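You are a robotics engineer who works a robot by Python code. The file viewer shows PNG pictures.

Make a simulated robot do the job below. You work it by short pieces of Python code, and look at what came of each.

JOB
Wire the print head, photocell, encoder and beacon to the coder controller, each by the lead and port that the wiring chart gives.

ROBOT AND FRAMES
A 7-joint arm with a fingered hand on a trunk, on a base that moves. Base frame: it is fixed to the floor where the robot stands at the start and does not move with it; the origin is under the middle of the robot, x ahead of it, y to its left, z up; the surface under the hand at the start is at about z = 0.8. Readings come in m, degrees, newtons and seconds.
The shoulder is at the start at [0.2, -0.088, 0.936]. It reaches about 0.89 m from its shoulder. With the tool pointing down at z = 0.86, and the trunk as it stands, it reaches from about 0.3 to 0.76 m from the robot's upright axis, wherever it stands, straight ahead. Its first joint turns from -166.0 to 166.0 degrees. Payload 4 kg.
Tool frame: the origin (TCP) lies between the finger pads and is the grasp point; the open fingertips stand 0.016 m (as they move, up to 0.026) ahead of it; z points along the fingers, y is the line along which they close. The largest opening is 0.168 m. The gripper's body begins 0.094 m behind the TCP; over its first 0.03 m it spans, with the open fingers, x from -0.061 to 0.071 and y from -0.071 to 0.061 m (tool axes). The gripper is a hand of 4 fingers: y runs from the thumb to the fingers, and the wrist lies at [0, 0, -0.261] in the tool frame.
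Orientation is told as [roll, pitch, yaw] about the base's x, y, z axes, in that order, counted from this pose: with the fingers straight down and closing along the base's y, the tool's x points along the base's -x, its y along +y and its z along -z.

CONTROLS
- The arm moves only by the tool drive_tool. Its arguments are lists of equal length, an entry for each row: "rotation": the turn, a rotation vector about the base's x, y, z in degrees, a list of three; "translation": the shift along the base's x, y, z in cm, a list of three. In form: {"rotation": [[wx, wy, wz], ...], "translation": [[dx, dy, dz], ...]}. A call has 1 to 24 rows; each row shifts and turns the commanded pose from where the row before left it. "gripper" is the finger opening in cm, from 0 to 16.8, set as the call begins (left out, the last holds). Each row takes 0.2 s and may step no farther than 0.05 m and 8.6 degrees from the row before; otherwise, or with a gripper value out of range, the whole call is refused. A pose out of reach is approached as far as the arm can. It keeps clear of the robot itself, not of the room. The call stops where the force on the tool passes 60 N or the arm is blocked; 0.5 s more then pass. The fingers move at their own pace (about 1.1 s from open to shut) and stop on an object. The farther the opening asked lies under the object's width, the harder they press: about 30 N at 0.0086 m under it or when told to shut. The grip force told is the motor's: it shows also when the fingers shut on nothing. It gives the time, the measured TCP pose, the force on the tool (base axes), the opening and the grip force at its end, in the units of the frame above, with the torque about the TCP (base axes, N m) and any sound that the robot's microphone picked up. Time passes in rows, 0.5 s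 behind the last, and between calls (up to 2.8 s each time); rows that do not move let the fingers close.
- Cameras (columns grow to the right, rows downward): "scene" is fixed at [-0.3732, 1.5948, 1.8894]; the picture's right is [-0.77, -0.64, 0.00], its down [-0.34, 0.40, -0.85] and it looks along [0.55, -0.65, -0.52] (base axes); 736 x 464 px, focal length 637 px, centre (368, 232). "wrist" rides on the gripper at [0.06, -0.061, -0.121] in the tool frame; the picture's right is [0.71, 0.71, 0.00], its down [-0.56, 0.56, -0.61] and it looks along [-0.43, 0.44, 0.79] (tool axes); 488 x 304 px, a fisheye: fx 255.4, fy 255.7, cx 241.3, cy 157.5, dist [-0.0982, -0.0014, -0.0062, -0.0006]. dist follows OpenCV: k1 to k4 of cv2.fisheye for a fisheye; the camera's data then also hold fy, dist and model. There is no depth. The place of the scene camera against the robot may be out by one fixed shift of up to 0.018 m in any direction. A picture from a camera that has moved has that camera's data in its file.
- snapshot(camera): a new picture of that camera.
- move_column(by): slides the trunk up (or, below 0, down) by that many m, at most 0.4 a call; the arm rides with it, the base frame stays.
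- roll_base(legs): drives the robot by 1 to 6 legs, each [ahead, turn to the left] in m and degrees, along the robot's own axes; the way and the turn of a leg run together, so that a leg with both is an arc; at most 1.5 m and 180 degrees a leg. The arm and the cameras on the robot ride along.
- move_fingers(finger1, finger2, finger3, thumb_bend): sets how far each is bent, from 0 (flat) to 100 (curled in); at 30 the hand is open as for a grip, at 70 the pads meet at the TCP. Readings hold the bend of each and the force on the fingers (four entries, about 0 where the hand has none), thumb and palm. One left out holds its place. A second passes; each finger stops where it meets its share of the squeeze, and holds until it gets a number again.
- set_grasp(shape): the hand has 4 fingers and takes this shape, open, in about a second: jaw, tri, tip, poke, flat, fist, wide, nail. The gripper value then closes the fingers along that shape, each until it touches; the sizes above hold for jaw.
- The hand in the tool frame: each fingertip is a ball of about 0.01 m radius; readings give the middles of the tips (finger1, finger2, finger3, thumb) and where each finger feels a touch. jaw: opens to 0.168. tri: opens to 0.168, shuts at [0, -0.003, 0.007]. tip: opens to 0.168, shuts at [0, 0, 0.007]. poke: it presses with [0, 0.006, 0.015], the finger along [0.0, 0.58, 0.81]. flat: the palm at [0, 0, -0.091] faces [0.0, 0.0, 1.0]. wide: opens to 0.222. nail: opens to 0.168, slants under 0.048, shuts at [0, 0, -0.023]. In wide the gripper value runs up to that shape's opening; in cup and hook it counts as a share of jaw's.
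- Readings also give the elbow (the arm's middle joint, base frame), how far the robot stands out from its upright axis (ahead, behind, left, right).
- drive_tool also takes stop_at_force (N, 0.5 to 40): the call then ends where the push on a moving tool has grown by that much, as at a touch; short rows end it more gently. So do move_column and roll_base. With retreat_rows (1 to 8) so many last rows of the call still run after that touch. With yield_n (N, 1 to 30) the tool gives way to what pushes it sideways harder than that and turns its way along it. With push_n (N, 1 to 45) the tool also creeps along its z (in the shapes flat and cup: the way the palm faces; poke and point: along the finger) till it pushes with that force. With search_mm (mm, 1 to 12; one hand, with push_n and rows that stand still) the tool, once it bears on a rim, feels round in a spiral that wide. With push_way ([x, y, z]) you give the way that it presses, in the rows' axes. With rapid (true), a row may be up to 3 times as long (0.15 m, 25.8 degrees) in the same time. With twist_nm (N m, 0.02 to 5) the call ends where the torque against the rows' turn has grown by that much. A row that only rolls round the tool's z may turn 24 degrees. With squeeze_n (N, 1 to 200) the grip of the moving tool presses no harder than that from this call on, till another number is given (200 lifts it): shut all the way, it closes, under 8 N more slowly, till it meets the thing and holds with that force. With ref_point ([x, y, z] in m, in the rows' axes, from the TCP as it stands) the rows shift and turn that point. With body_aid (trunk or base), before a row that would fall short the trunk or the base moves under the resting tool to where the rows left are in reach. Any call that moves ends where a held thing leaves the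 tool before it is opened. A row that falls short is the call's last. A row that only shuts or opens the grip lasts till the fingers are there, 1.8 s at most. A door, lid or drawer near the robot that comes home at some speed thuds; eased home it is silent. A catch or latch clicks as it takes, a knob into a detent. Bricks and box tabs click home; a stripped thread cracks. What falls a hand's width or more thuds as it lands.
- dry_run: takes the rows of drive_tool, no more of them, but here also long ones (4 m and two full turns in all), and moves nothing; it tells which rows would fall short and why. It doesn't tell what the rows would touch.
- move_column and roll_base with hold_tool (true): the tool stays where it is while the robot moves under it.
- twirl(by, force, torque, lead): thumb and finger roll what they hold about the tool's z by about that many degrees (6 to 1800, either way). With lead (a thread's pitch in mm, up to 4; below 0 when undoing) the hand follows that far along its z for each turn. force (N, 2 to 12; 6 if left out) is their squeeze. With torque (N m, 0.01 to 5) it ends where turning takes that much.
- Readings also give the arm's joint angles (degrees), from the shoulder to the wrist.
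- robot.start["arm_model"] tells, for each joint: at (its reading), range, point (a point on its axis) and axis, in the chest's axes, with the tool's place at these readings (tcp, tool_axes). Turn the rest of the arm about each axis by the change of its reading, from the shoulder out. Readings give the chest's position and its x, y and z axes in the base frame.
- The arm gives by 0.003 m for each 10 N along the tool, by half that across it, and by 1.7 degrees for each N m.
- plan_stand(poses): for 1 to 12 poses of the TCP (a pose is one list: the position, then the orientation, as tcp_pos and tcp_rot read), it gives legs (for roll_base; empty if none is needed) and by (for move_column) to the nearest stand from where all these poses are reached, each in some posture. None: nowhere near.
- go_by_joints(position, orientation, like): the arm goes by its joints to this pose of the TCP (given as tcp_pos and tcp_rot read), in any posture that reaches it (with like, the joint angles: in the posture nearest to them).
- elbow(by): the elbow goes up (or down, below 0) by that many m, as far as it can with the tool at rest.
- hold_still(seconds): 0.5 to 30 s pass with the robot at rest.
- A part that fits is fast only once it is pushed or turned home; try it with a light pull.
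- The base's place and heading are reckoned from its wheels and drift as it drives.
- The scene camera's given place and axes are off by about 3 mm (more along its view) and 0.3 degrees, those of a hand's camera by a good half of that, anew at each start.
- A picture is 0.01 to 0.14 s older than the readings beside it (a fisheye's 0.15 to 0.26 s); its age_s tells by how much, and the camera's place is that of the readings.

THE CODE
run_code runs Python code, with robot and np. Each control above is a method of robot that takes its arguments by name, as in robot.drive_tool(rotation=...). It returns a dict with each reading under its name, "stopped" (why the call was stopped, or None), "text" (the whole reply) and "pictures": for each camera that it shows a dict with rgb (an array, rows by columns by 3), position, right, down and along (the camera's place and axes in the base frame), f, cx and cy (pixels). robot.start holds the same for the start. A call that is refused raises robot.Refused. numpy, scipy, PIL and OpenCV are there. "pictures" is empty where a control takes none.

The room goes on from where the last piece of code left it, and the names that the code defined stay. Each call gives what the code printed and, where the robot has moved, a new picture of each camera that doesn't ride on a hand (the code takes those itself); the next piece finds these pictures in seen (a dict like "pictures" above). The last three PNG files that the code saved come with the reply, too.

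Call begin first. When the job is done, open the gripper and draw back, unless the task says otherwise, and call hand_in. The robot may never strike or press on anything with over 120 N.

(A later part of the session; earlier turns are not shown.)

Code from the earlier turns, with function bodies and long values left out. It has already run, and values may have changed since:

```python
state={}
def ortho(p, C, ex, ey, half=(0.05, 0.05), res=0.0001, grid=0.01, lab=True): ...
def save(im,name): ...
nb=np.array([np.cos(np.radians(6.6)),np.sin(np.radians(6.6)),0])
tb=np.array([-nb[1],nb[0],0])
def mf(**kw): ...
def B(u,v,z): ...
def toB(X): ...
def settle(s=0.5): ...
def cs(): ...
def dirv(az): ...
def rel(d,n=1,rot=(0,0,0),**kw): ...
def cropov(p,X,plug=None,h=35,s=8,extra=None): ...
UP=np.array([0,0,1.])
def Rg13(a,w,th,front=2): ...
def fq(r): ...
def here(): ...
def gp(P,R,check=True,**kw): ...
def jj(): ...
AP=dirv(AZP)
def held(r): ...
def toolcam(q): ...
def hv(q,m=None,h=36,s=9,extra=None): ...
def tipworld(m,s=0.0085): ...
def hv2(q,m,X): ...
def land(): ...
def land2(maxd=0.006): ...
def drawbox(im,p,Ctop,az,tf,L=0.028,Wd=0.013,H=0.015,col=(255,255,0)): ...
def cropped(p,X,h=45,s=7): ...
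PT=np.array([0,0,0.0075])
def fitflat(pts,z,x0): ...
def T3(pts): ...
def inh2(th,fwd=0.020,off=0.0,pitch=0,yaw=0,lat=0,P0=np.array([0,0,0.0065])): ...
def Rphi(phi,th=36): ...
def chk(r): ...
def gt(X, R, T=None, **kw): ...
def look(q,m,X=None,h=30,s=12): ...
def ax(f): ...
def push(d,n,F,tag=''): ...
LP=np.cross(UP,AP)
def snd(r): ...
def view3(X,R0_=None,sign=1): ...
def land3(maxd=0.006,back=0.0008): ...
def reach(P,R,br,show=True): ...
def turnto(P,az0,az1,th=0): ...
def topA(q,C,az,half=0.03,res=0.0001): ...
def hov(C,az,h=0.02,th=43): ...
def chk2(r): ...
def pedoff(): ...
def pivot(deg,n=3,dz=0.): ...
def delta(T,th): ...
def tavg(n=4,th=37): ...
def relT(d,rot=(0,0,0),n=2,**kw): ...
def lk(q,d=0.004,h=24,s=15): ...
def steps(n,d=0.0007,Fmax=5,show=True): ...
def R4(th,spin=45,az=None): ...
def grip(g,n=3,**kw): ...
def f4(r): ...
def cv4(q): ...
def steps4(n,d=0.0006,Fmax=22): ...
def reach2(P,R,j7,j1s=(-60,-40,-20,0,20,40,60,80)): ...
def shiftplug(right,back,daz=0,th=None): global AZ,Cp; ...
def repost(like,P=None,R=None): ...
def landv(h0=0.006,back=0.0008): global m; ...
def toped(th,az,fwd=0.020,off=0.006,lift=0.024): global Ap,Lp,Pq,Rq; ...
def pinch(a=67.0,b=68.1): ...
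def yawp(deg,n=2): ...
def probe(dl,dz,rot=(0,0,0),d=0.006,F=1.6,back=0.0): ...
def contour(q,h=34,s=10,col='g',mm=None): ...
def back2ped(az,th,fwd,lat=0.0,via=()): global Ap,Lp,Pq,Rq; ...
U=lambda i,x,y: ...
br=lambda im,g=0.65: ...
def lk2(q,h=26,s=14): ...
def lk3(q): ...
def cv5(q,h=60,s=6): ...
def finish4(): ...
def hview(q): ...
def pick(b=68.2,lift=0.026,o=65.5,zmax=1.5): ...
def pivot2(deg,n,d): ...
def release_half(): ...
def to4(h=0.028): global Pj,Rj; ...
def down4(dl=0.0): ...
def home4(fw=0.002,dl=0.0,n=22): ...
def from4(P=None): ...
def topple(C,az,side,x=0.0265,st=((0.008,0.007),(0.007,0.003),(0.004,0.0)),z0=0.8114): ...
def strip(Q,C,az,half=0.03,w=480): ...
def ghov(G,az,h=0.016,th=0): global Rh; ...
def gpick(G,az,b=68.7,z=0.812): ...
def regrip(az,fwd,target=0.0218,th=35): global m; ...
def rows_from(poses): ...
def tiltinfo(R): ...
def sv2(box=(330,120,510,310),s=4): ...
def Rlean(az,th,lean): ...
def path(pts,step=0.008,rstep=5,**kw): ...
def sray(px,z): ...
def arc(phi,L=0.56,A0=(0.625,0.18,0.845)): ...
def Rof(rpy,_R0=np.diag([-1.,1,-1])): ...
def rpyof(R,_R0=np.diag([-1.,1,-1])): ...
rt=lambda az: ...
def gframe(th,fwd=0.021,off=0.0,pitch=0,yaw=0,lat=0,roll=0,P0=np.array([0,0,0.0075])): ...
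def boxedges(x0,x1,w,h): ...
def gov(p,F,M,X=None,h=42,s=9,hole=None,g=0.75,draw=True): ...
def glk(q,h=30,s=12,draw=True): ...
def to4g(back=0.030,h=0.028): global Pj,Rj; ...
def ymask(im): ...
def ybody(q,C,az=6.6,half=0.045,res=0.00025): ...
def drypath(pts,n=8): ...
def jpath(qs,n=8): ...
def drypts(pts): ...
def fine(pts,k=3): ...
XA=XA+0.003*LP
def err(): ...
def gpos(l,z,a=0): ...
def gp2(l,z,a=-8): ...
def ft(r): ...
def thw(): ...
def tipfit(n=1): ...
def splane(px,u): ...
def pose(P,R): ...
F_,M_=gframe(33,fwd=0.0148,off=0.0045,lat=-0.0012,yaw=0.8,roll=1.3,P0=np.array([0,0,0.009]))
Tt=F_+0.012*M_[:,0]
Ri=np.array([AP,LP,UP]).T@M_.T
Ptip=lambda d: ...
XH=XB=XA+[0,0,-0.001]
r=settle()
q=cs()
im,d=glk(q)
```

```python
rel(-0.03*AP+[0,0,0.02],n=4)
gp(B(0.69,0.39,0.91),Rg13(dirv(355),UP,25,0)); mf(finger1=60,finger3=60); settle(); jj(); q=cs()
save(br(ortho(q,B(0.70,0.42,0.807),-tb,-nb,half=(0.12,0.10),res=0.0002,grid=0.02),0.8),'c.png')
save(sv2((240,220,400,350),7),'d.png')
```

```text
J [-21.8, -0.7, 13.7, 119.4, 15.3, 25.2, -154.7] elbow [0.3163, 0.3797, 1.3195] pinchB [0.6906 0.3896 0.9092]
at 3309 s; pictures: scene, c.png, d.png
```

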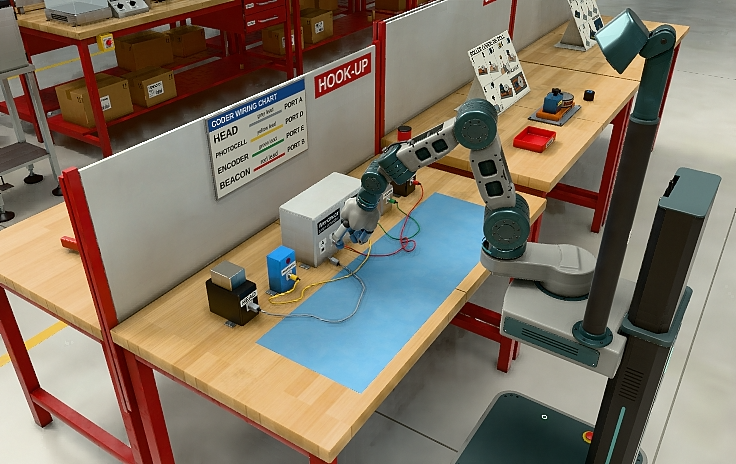

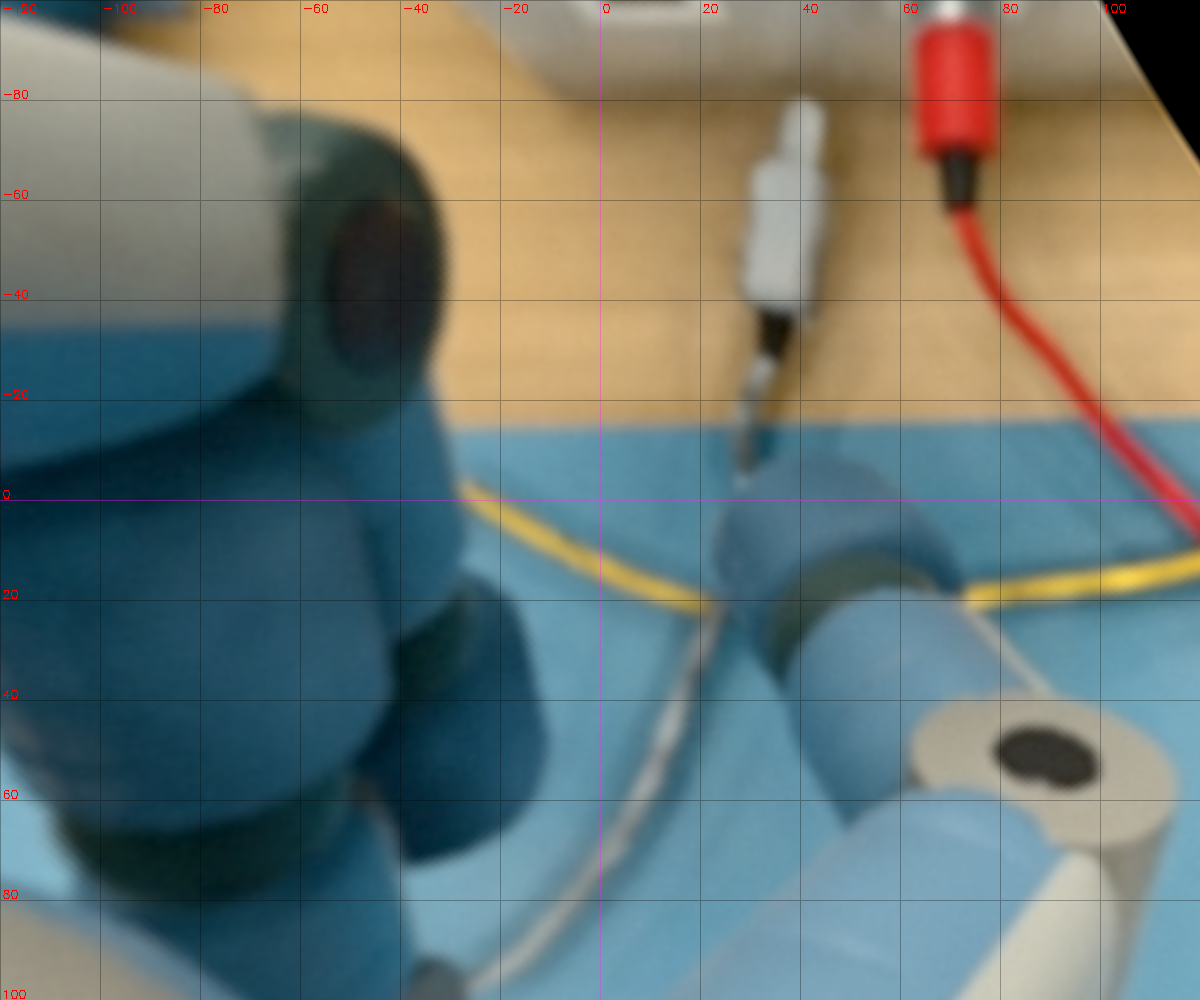

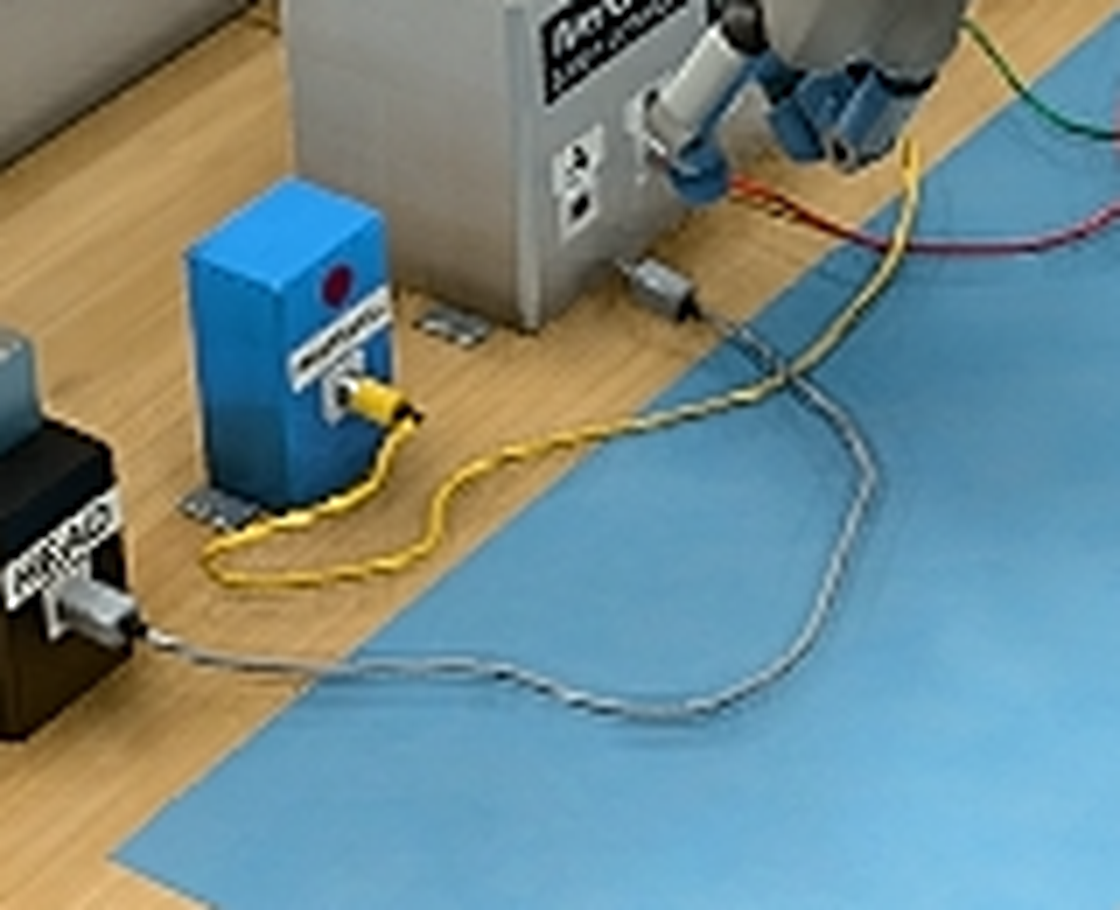

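```python
azg=348; Ag=dirv(azg); L=np.cross(UP,Ag); Rv=Rg13(Ag,UP,0,0); G=B(0.655,0.44,0.81)
gp(B(0.655,0.44,0.89),Rv); r=mf(finger1=69,finger3=69)
gp(B(0.655,0.44,0.835),Rv,step=0.015,stop_at_force=4); r=gp(B(0.655,0.44,0.8135),Rv,step=0.005,stop_at_force=2.5); ft(r)
ims=[]
for u,v in [(0.62,0.425),(0.585,0.42),(0.555,0.425),(0.530,0.432)]:
    r=gp(B(u,v,0.812),Rv,step=0.005,stop_at_force=5); ft(r); ims.append(sv2((260,230,420,350),4))
    if r['stopped']: break
while len(ims)%2: ims.append(np.zeros_like(ims[0]))
save(np.vstack([np.hstack(ims[i:i+2]) for i in range(0,len(ims),2)]),'c.png')
```

```text
t 3315.8 F [0.0, 0.1, 0.0, 0.0, 0.0, 0.1] ext [0.2, 0.2, 0.9] pos [0.9 0. ] 0.8135 tips [[11.8, 0.1, 6.6], [-11.2, 0.3, 7.0], [-0.4, 21.2, -21.8]] touch [None, None, None, None] 
t 3317.8 F [0.1, 0.0, 0.1, 0.0, 0.0, 0.1] ext [-0.2, -0.3, -0.6] pos [-28.6 -26.3] 0.8118 tips [[10.7, 0.3, 6.8], [-11.2, 0.3, 7.0], [-0.4, 21.2, -21.8]] touch [None, None, None, None] 
t 3320.0 F [0.0, 0.0, 0.0, 0.0, 0.0, 0.1] ext [0.0, -1.3, 0.2] pos [-59.5 -41.6] 0.812 tips [[10.7, 0.3, 6.8], [-11.2, 0.3, 7.0], [-0.4, 21.2, -21.8]] touch [None, None, None, None] 
t 3321.9 F [0.0, 0.0, 0.0, 0.0, 0.0, 0.1] ext [-0.1, 1.1, 1.4] pos [-89.1 -44.7] 0.8128 tips [[10.7, 0.3, 6.8], [-11.2, 0.3, 7.0], [-0.4, 21.2, -21.8]] touch [None, None, None, None] 
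t 3323.5 F [0.0, 0.1, 0.0, 0.0, 0.0, 0.1] ext [1.2, -0.2, 1.8] pos [-116.1  -47.1] 0.8126 tips [[10.7, 0.3, 6.8], [-11.2, 0.3, 7.0], [-0.4, 21.2, -21.8]] touch [None, None, None, None]
at 3324 s; pictures: scene, c.png
```

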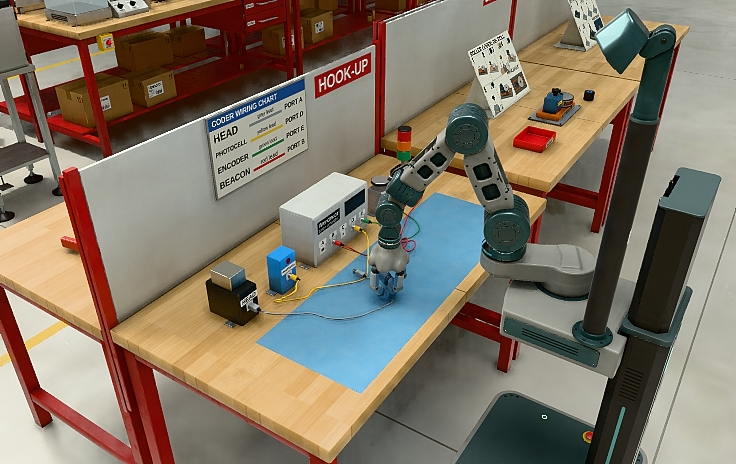

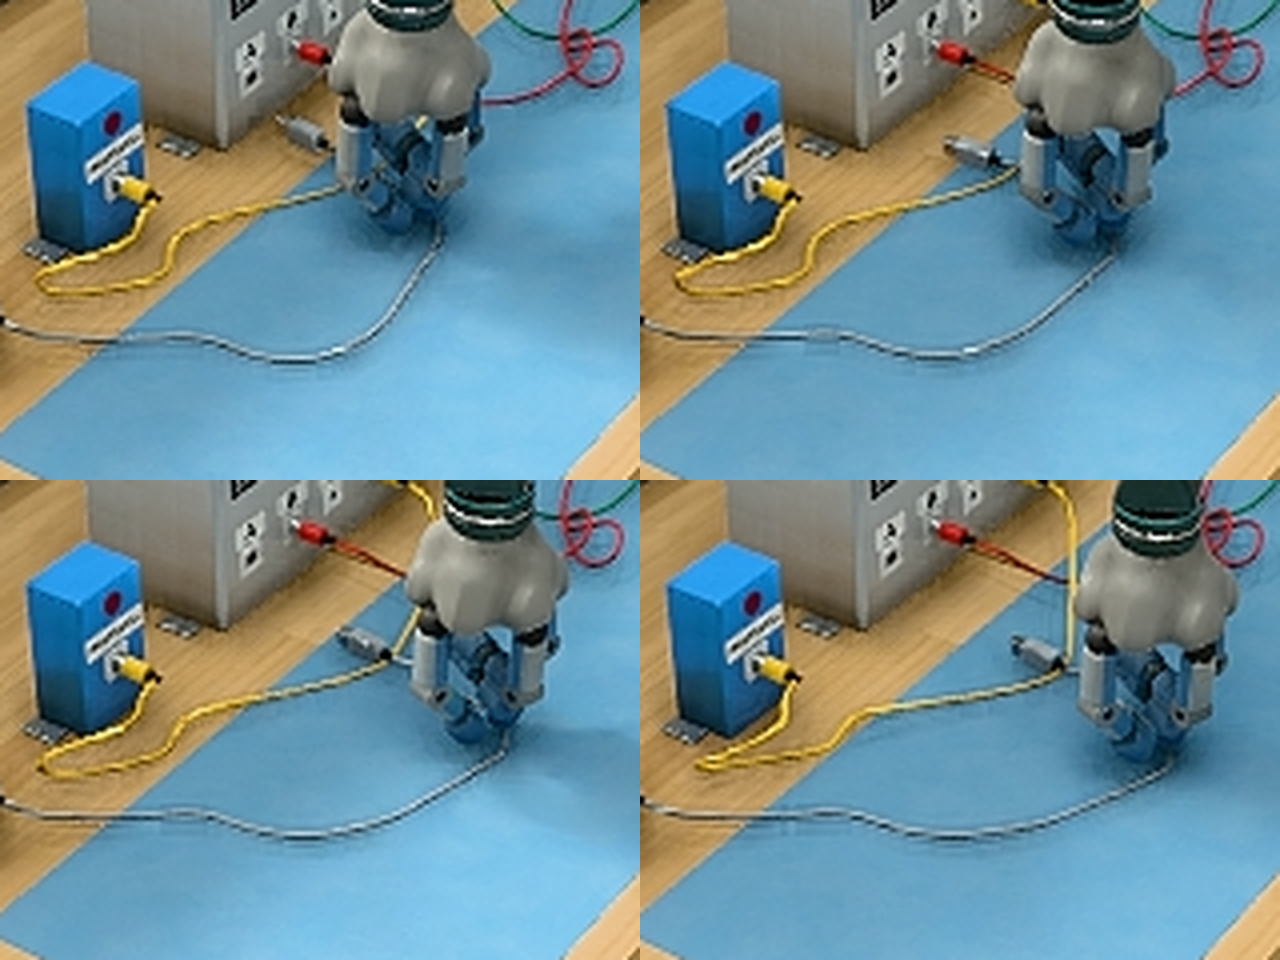

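```python
print(nb,tb)
r=rel(0.008*nb+0.004*tb,n=2); fq(r)
r=mf(finger1=62,finger3=62); fq(r)
r=rel([0,0,0.04],n=3); fq(r); settle(); q=cs(); jj()
save(q['rgb'],'a.png')
save(br(ortho(q,B(0.62,0.40,0.803),-tb,-nb,half=(0.12,0.12),res=0.0003,grid=0.02)),'b.png')
save(sv2(),'c.png')
```

```text
[0.9934 0.1149 0.    ] [-0.1149  0.9934  0.    ]
t=3324.2 f1=(10.7,6.8) f3=(-11.2,7.0) F=0.0,0.0 oth=0.0,0.0 grip=0.0 ext=[-1.4, -1.5, 3.0] touch=None,None 
t=3325.3 f1=(23.9,6.1) f3=(-26.8,6.0) F=0.0,0.0 oth=0.0,0.1 grip=0.0 ext=[-0.2, 1.1, 1.0] touch=None,None 
t=3326.4 f1=(26.3,7.1) f3=(-26.8,6.0) F=0.0,0.0 oth=0.1,0.0 grip=0.0 ext=[-0.3, -0.9, -0.9] touch=None,None 
J [-24.7, 0.6, 12.3, 129.1, -0.5, 38.5, -136.8] elbow [0.307, 0.3831, 1.3214] pinchB [0.5348 0.4354 0.8509]
at 3327 s; pictures: scene, a.png, b.png, c.png
```

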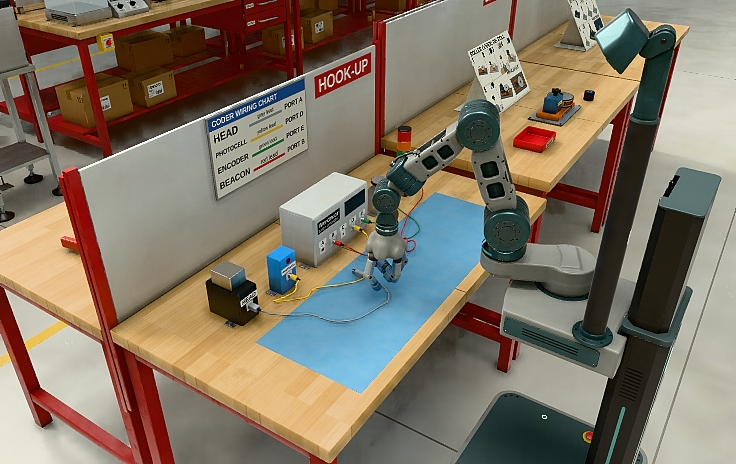

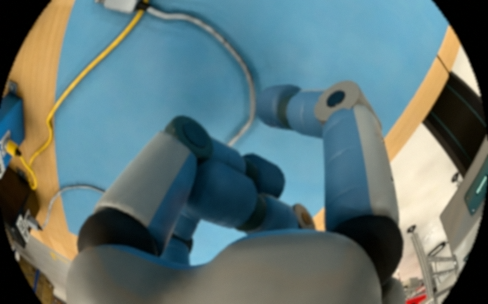

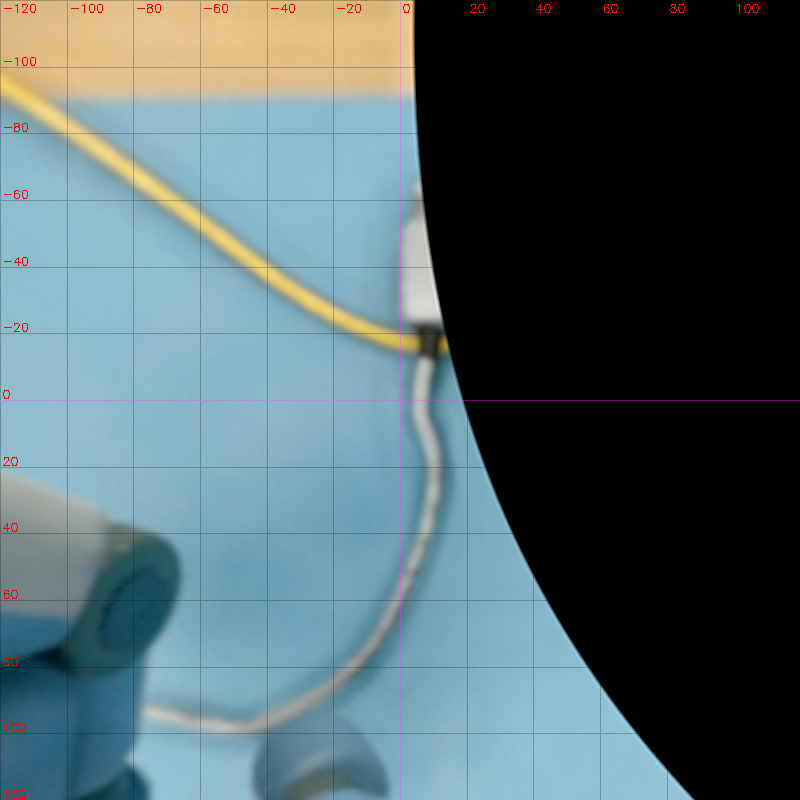

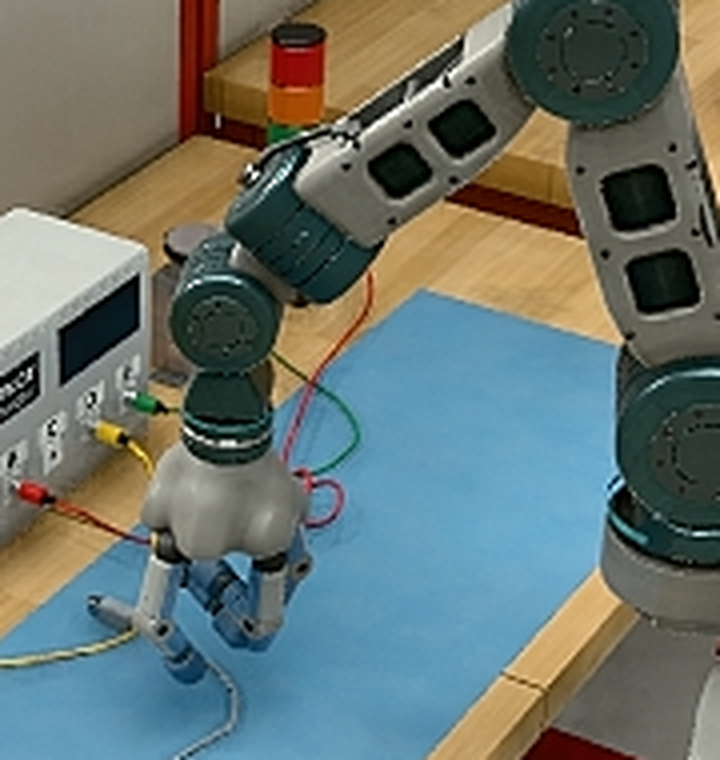

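```python
Rv=Rg13(dirv(5),UP,0,0)
gp(B(0.63,0.395,0.865),Rv,step=0.02); settle(); q=cs(); jj()
save(q['rgb'],'a.png')
save(br(ortho(q,B(0.65,0.39,0.803),-tb,-nb,half=(0.1,0.1),res=0.00025,grid=0.02)),'b.png')
save(sv2(),'c.png')
```

```text
J [-14.7, -2.5, 23.3, 109.0, 0.2, 47.7, -161.2] elbow [0.3648, 0.3678, 1.3006] pinchB [0.6308 0.3953 0.8652]
at 3329 s; pictures: scene, a.png, b.png, c.png
```

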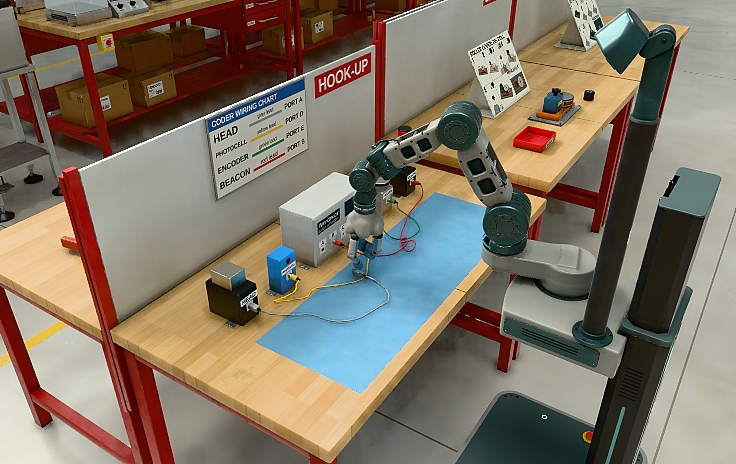

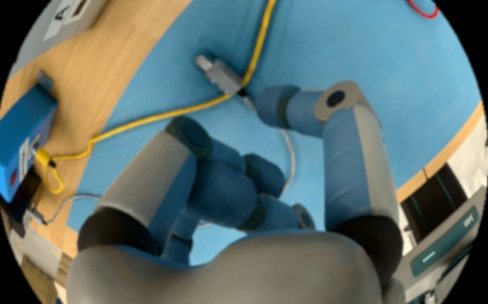

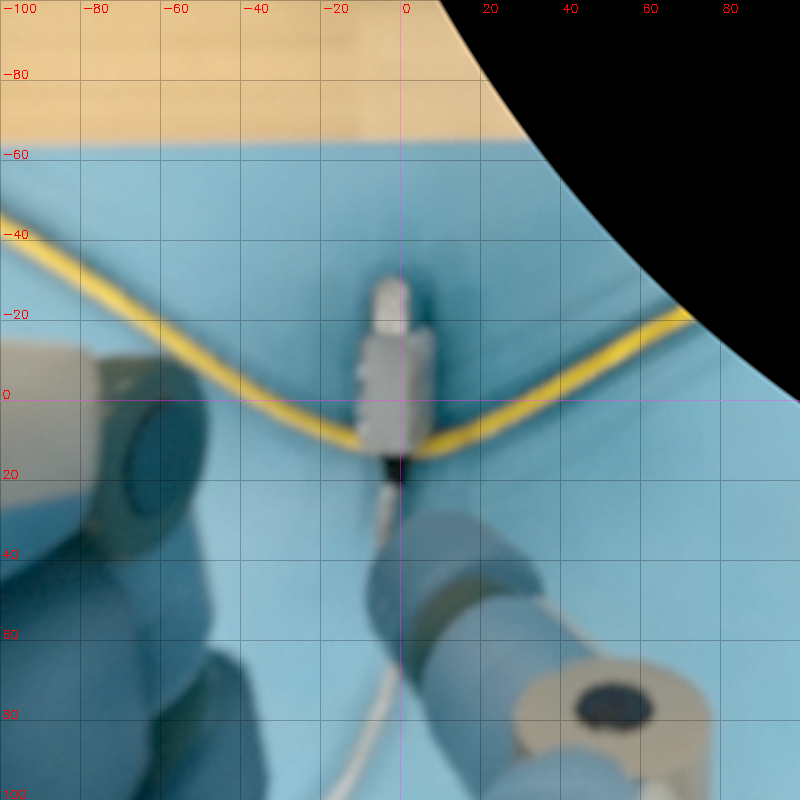

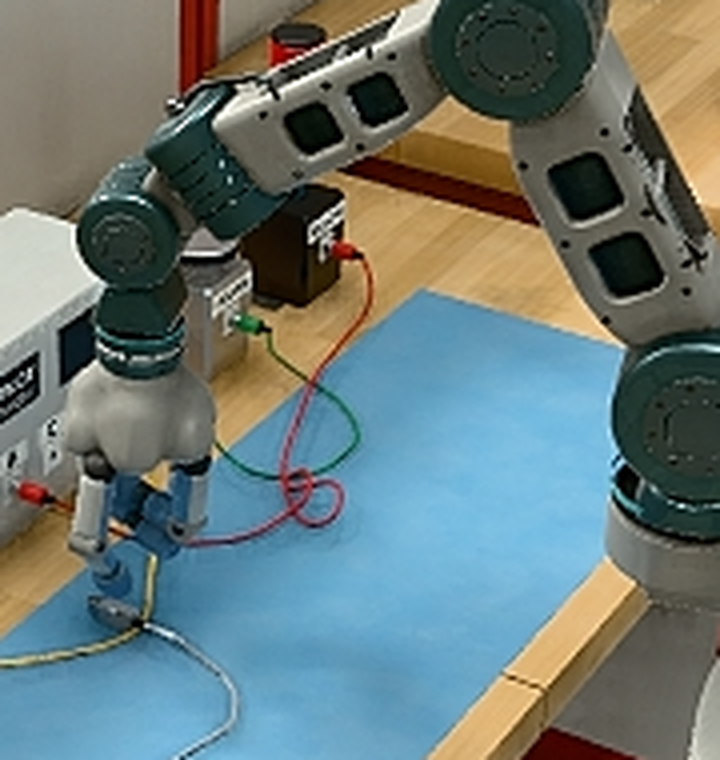

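```python
r=mf(finger1=64.5,finger3=64.5)
G=B(0.652,0.392,0.8128)
q=ghov(G,7,h=0.016)
save(br(topA(q,B(0.652,0.392,0.818),7,0.04)),'a.png')
save(br(topA(q,B(0.652,0.392,0.804),7,0.04)),'b.png')
save(q['rgb'],'c.png')
```

```text
J [-13.5, -3.0, 31.2, 105.0, 0.2, 43.8, -163.6] elbow [0.3929, 0.3773, 1.2791] pinchB [0.6518 0.392  0.8292]
at 3332 s; pictures: scene, a.png, b.png, c.png
```

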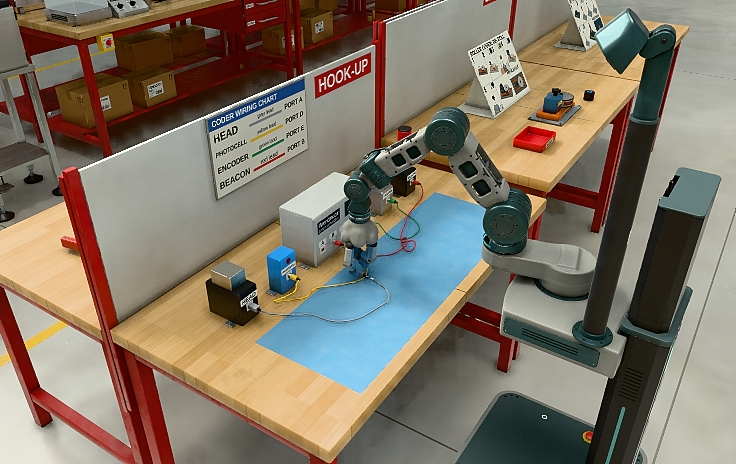

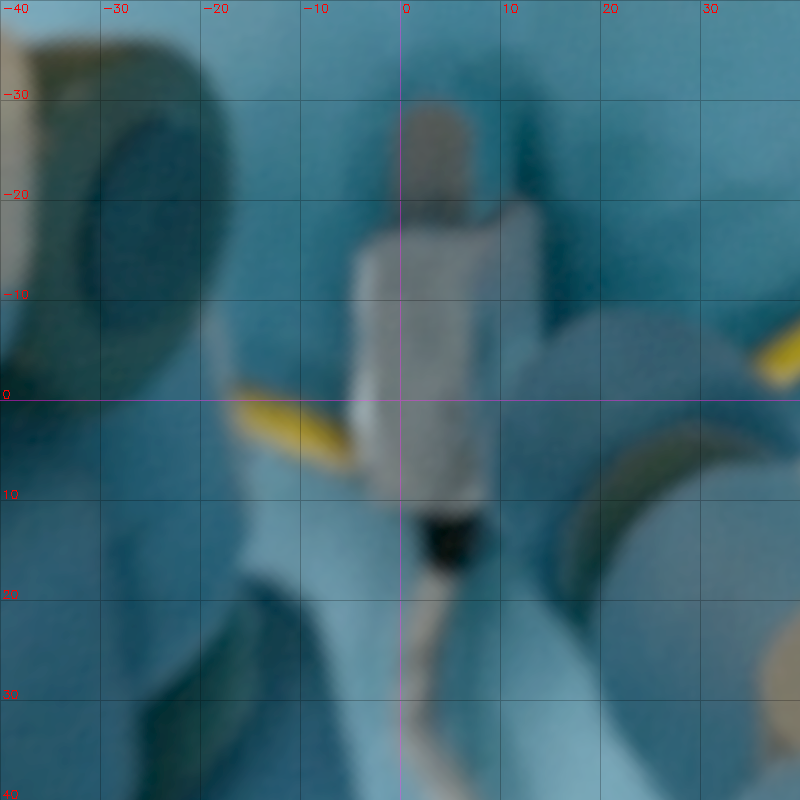

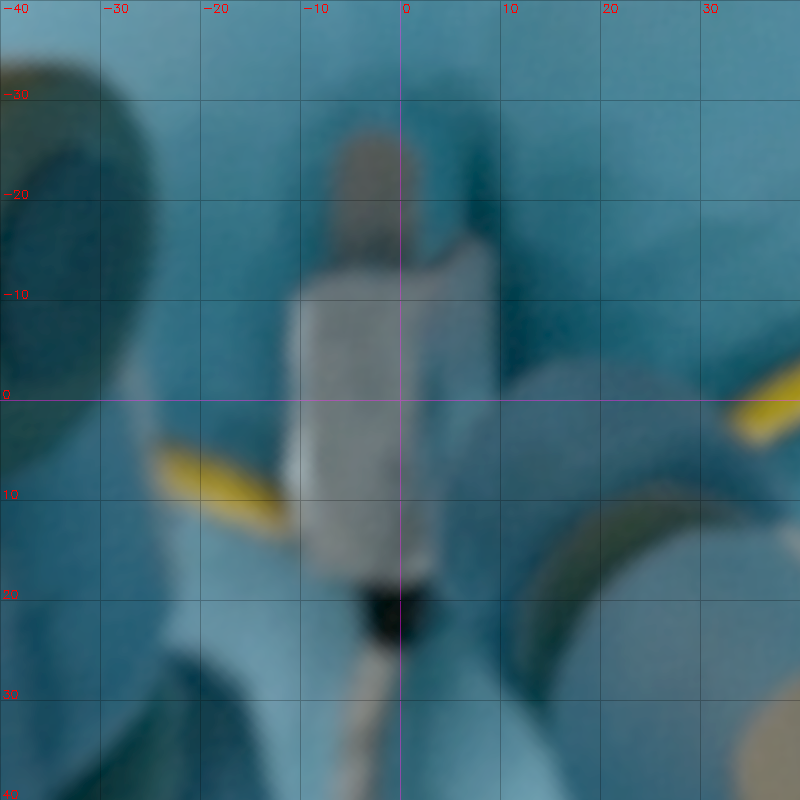

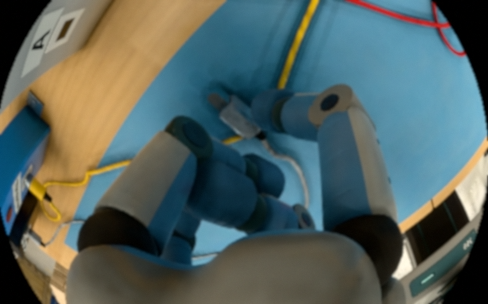

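```python
G=B(0.655,0.3903,0.8128); az=6
R_=Rg13(dirv(az),UP,0,0)
gp(G+[0,0,0.004],R_,step=0.005); r=rel([0,0,-0.004],n=4,stop_at_force=1.6); fq(r)
pinch(67.2,68.7); r=rel([0,0,0.004],n=2); chk2(r); settle(); q0=cs()
r=rel([0,0,0.005],n=2); chk2(r); settle(); q1=cs()
r=rel(-0.012*dirv(az),n=3); chk2(r); settle(); q2=cs()
strip([q0,q1,q2],B(0.645,0.390,0.804),6,half=0.04)
```

```text
t=3334.3 f1=(21.9,6.7) f3=(-21.4,6.9) F=0.0,0.0 oth=0.1,0.1 grip=0.1 ext=[0.6, -1.1, 0.0] touch=None,None 
t=3335.2 f1=(16.4,6.3) f3=(-16.1,6.1) F=0.3,0.2 oth=0.1,0.0 grip=0.5 ext=[0.0, -0.4, 0.3] touch=None,None 
t=3336.3 f1=(15.3,7.1) f3=(-15.3,6.8) F=3.4,3.4 oth=0.0,0.0 grip=4.0 ext=[-0.2, -0.5, 0.4] touch=[0.0075, 0.0002, 0.0065],[-0.0072, 0.0002, 0.0074] 
t=3337.0 f1=(13.9,5.8) f3=(-15.3,6.8) F=3.0,3.0 oth=0.0,0.0 grip=2.8 ext=[-0.4, 0.9, -0.2] touch=[0.0069, -0.0001, 0.0067],[-0.0074, 0.0003, 0.0075] 
t=3338.5 f1=(13.9,5.8) f3=(-15.3,6.8) F=3.0,3.1 oth=0.1,0.0 grip=2.7 ext=[-0.5, -1.2, -0.1] touch=[0.0069, 0.0004, 0.0071],[-0.0063, 0.0001, 0.0068] 
t=3339.9 f1=(13.9,5.8) f3=(-15.3,6.8) F=3.0,3.0 oth=0.1,0.0 grip=3.0 ext=[0.3, -0.2, -0.5] touch=[0.0079, -0.0004, 0.0072],[-0.0064, 0.0009, 0.0069]
at 3340 s; pictures: scene, c.png
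```

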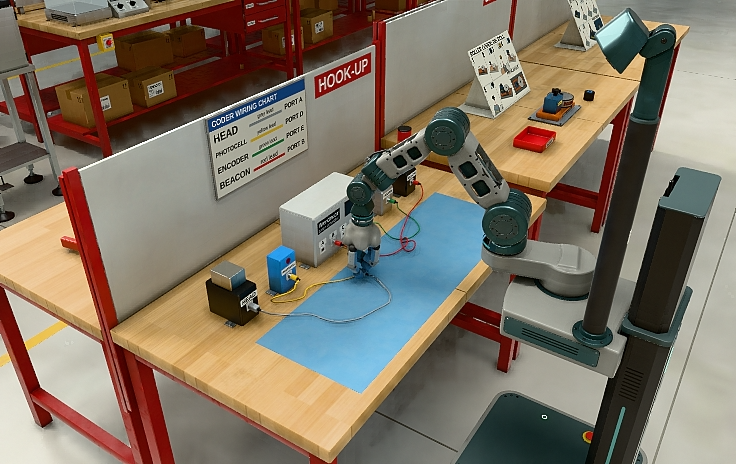

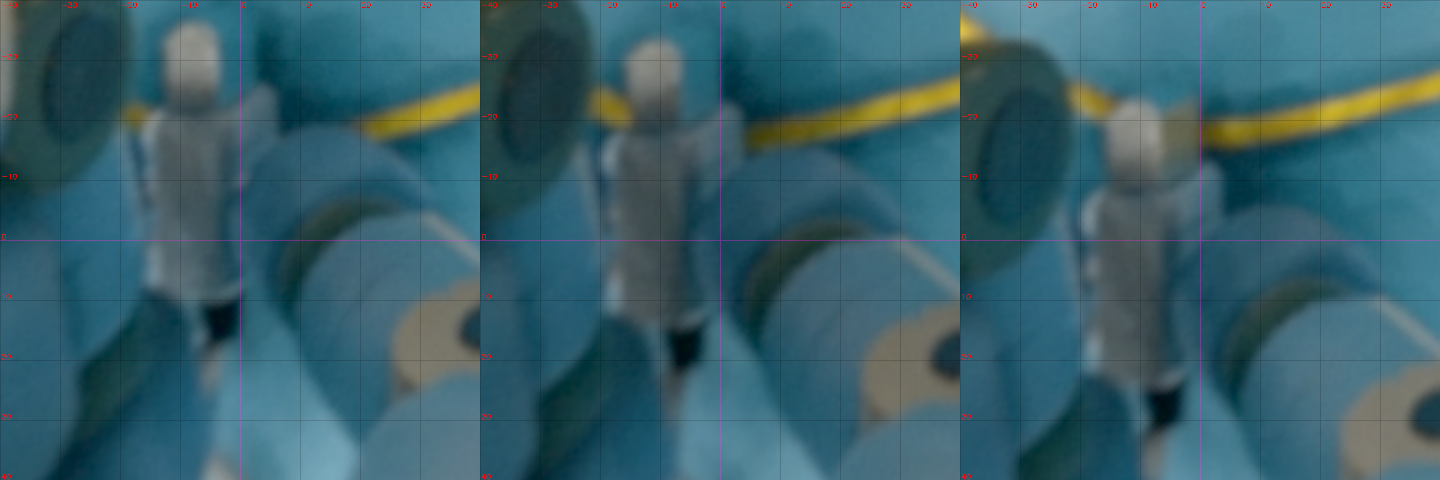

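```python
save(br(ortho(q2,B(0.65,0.36,0.804),-tb,-nb,half=(0.12,0.1),res=0.0003,grid=0.02)),'a.png')
save(q2['rgb'],'b.png')
save(sv2((300,210,430,310),7),'c.png')
```

```text
at 3340 s; pictures: a.png, b.png, c.png
```

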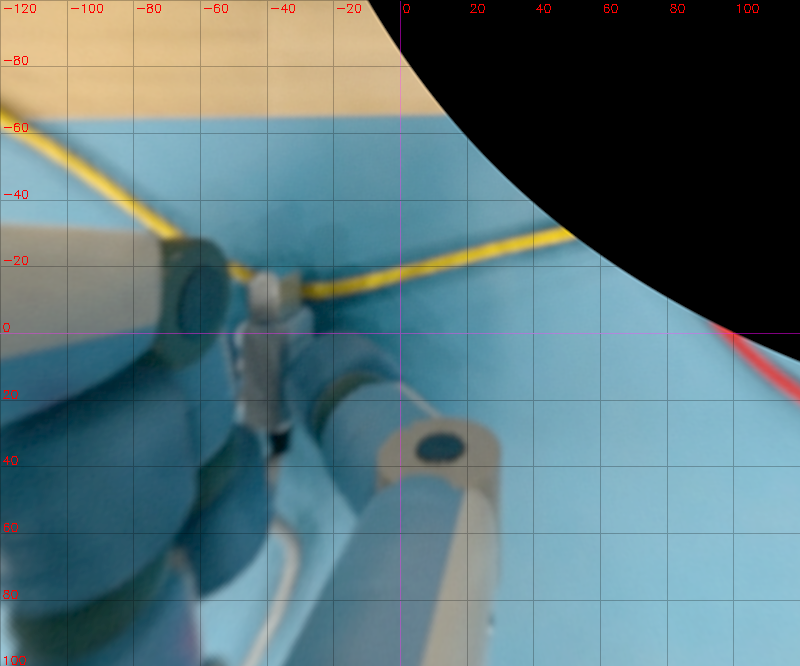

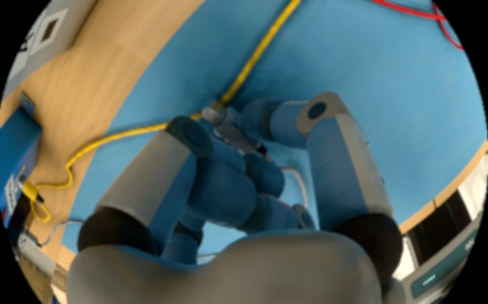

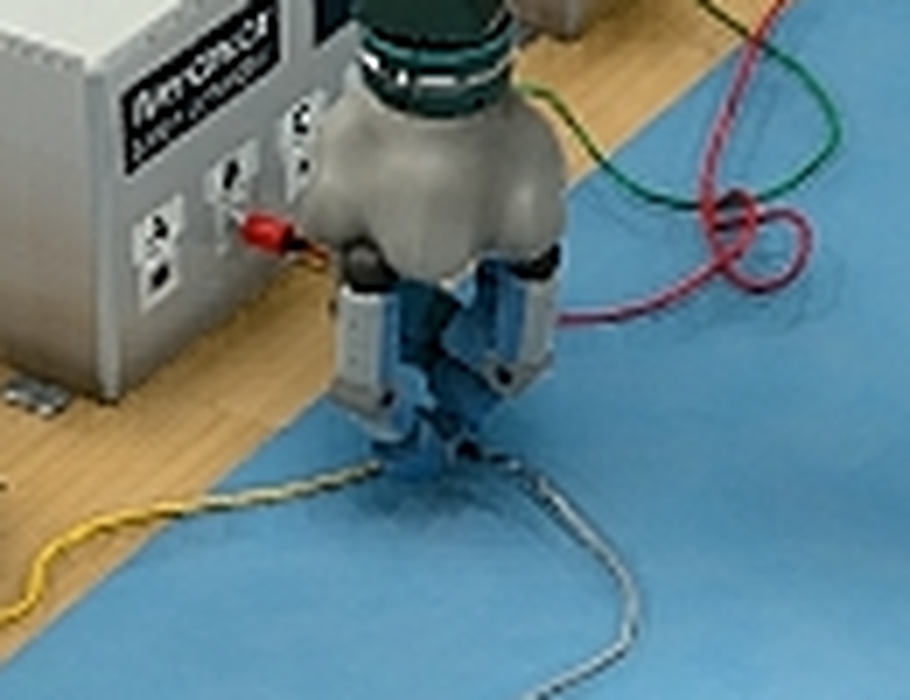

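```python
gp(B(0.652,0.376,0.822),R_,step=0.004); chk2(state['r']); settle(); q0=cs()
r=rel([0,0,-0.008],n=10,stop_at_force=1.3); fq(r); print(toB(here())); settle(); q1=cs()
strip([q0,q1],B(0.652,0.376,0.804),6,half=0.04)
```

```text
t=3341.7 f1=(13.9,5.8) f3=(-15.3,6.8) F=3.0,3.0 oth=0.1,0.0 grip=3.0 ext=[0.9, -0.5, -0.9] touch=[0.007, -0.0001, 0.0074],[-0.0071, 0.0001, 0.0068] 
t=3344.6 f1=(14.5,6.3) f3=(-15.3,6.8) F=3.4,3.0 oth=0.0,0.0 grip=3.2 ext=[0.2, -0.7, 0.4] touch=[0.0074, -0.0008, 0.0075],[-0.0068, -0.0001, 0.006] 
[0.6513 0.3776 0.8143]
at 3345 s; pictures: scene, c.png
```

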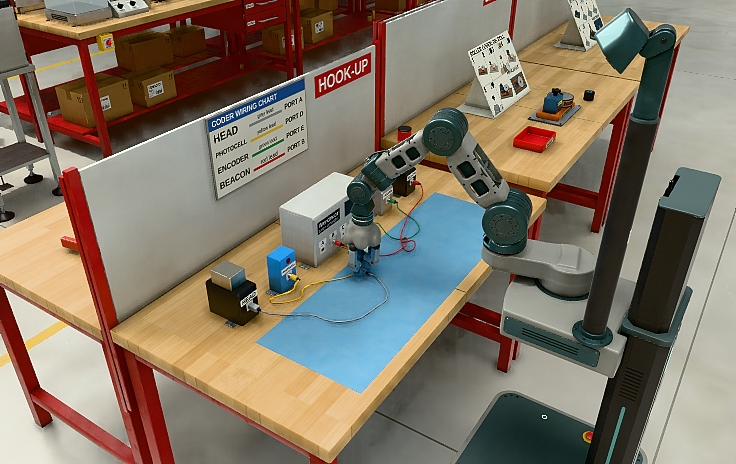

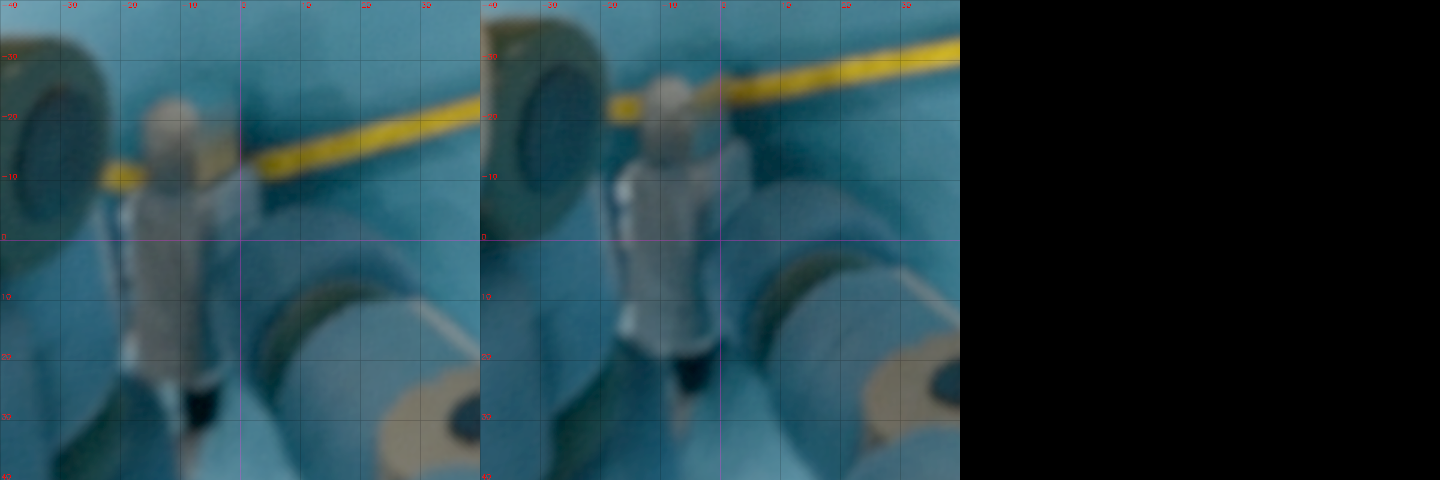

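```python
r=rel([0,0,0.008],n=3); chk2(r)
az=9; R_=Rg13(dirv(az),UP,0,0)
gp(B(0.666,0.376,0.822),R_,step=0.004); chk2(state['r']); settle(); Q=[cs()]; jj()
for i in range(5):
    r=rel([0,0,-0.0015],n=2); fq(r); settle(); Q.append(cs()); print(toB(here()))
    if r['force'][2]>2: break
strip(Q,B(0.666,0.376,0.804),6,half=0.04)
```

```text
t=3346.1 f1=(14.5,6.3) f3=(-15.3,6.8) F=2.9,3.1 oth=0.1,0.1 grip=3.5 ext=[0.3, 0.2, -0.5] touch=[0.0068, -0.0005, 0.0074],[-0.0068, -0.0002, 0.0067] 
t=3347.4 f1=(14.5,6.3) f3=(-15.3,6.8) F=3.0,3.1 oth=0.0,0.1 grip=3.3 ext=[-0.4, -0.3, -0.1] touch=[0.0067, -0.0003, 0.0075],[-0.0069, -0.0002, 0.0069] 
J [-13.1, -0.3, 33.9, 102.3, -0.4, 43.9, -168.4] elbow [0.4059, 0.3689, 1.2715] pinchB [0.6638 0.377  0.8212]
t=3348.5 f1=(14.5,6.3) f3=(-15.3,6.8) F=3.1,3.0 oth=0.0,0.0 grip=2.9 ext=[0.7, 0.3, 0.1] touch=[0.0075, 0.0007, 0.0068],[-0.0077, 0.0003, 0.0072] 
[0.664  0.3767 0.8194]
t=3349.7 f1=(14.5,6.3) f3=(-15.3,6.8) F=3.0,3.0 oth=0.0,0.0 grip=2.9 ext=[0.3, -0.1, 0.2] touch=[0.0069, -0.0006, 0.007],[-0.0064, -0.0006, 0.0071] 
[0.6648 0.3776 0.8186]
t=3350.8 f1=(14.5,6.3) f3=(-15.3,6.8) F=3.0,3.0 oth=0.0,0.1 grip=2.9 ext=[0.3, -0.6, -0.6] touch=[0.007, 0.0, 0.007],[-0.0077, -0.0004, 0.0067] 
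[0.6653 0.3766 0.817 ]
t=3352.0 f1=(14.5,6.3) f3=(-15.3,6.8) F=3.2,3.1 oth=0.1,0.1 grip=3.6 ext=[0.2, -0.6, 1.6] touch=[0.0077, 0.0003, 0.0068],[-0.0064, 0.0, 0.0071] 
[0.6636 0.3753 0.8156]
t=3353.1 f1=(14.5,6.3) f3=(-15.3,6.8) F=3.0,3.1 oth=0.2,0.0 grip=2.7 ext=[0.3, -0.5, 0.3] touch=[0.0076, 0.0001, 0.007],[-0.0071, -0.0002, 0.0073] 
[0.6647 0.3756 0.8131]
at 3354 s; pictures: scene, c.png
```

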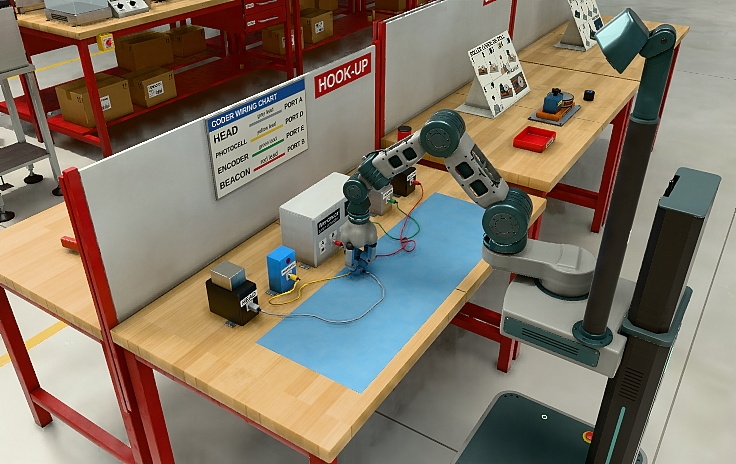

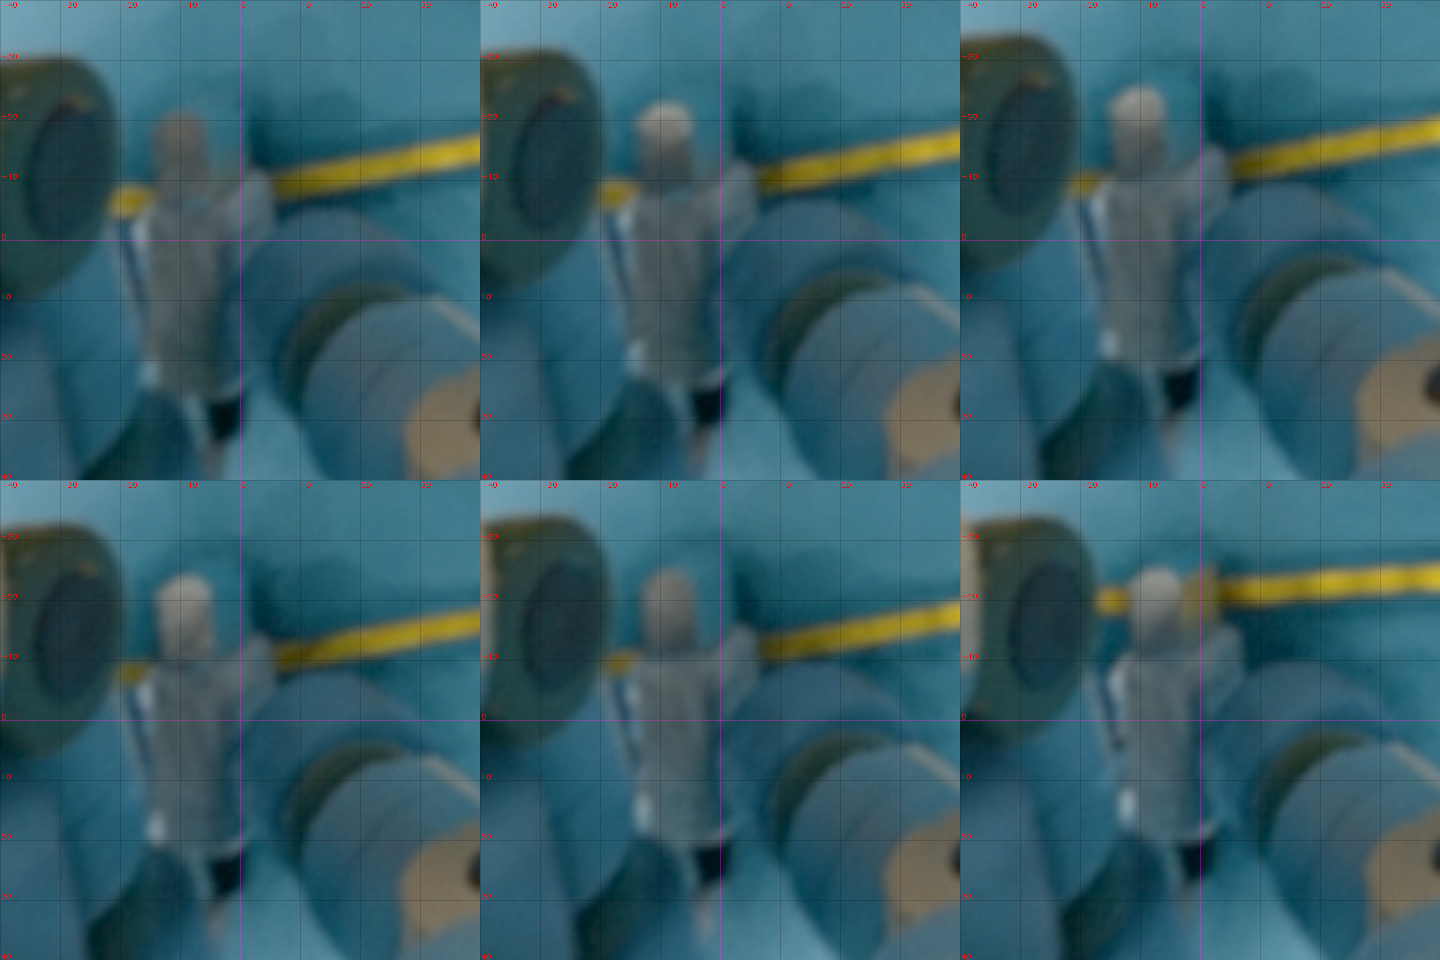

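```python
r=rel([0,0,0.008],n=3); chk2(r)
az=3; R_=Rg13(dirv(az),UP,0,0)
gp(B(0.615,0.385,0.821),R_,step=0.008); chk2(state['r'])
r=rel([0,0,-0.0085],n=10,stop_at_force=1.3); fq(r); print(toB(here())); settle(); q0=cs()
r=mf(finger1=64.5,finger3=64.5); fq(r); r=rel([0,0,0.016],n=3); settle(); q1=cs()
r=mf(finger1=53,finger3=53); r=rel([0,0,0.012],n=2)
for b in (92,88,84,82,79):
    r=mf(thumb_bend=b); r=settle(0.5); print(b,np.round(np.array(r['fingertips'])*1000,1).tolist())
q2=cs()
strip([q0,q1,q2],B(0.615,0.385,0.818),az,half=0.04)
```

```text
t=3354.5 f1=(14.5,6.3) f3=(-15.3,6.8) F=2.9,3.2 oth=0.0,0.0 grip=3.4 ext=[-0.8, 0.1, 0.2] touch=[0.0072, -0.0001, 0.0067],[-0.0067, -0.0005, 0.007] 
t=3356.3 f1=(14.5,6.3) f3=(-15.3,6.8) F=3.1,3.0 oth=0.1,0.0 grip=3.2 ext=[-0.6, 0.6, -0.4] touch=[0.007, -0.0002, 0.0067],[-0.0068, -0.0003, 0.0062] 
t=3358.6 f1=(14.5,6.3) f3=(-15.3,6.8) F=3.1,3.0 oth=0.1,0.0 grip=2.6 ext=[0.6, 0.9, 1.0] touch=[0.0072, 0.0003, 0.0082],[-0.0072, 0.0001, 0.0078] 
[0.6153 0.3837 0.8122]
t=3360.0 f1=(23.1,7.4) f3=(-24.0,6.9) F=0.0,0.0 oth=0.1,0.0 grip=0.2 ext=[0.0, -0.5, -0.9] touch=None,None 
92 [[45.0, -0.3, 7.8], [-0.6, -20.2, -52.9], [-44.6, -0.3, 6.7], [0.3, 16.9, -15.2]]
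88 [[45.0, -0.3, 7.8], [-0.6, -20.2, -52.9], [-44.6, -0.3, 6.7], [-0.2, 13.1, -10.3]]
84 [[45.0, -0.3, 7.8], [-0.8, -22.5, -52.4], [-44.6, -0.3, 6.7], [-0.3, 9.0, -5.9]]
82 [[45.0, -0.3, 7.8], [-0.8, -22.5, -52.4], [-44.6, -0.3, 6.7], [0.7, 7.5, -4.6]]
79 [[45.0, -0.3, 7.8], [-0.3, -23.0, -52.3], [-44.6, -0.3, 6.7], [-0.1, 3.0, -1.0]]
at 3370 s; pictures: scene, c.png
```

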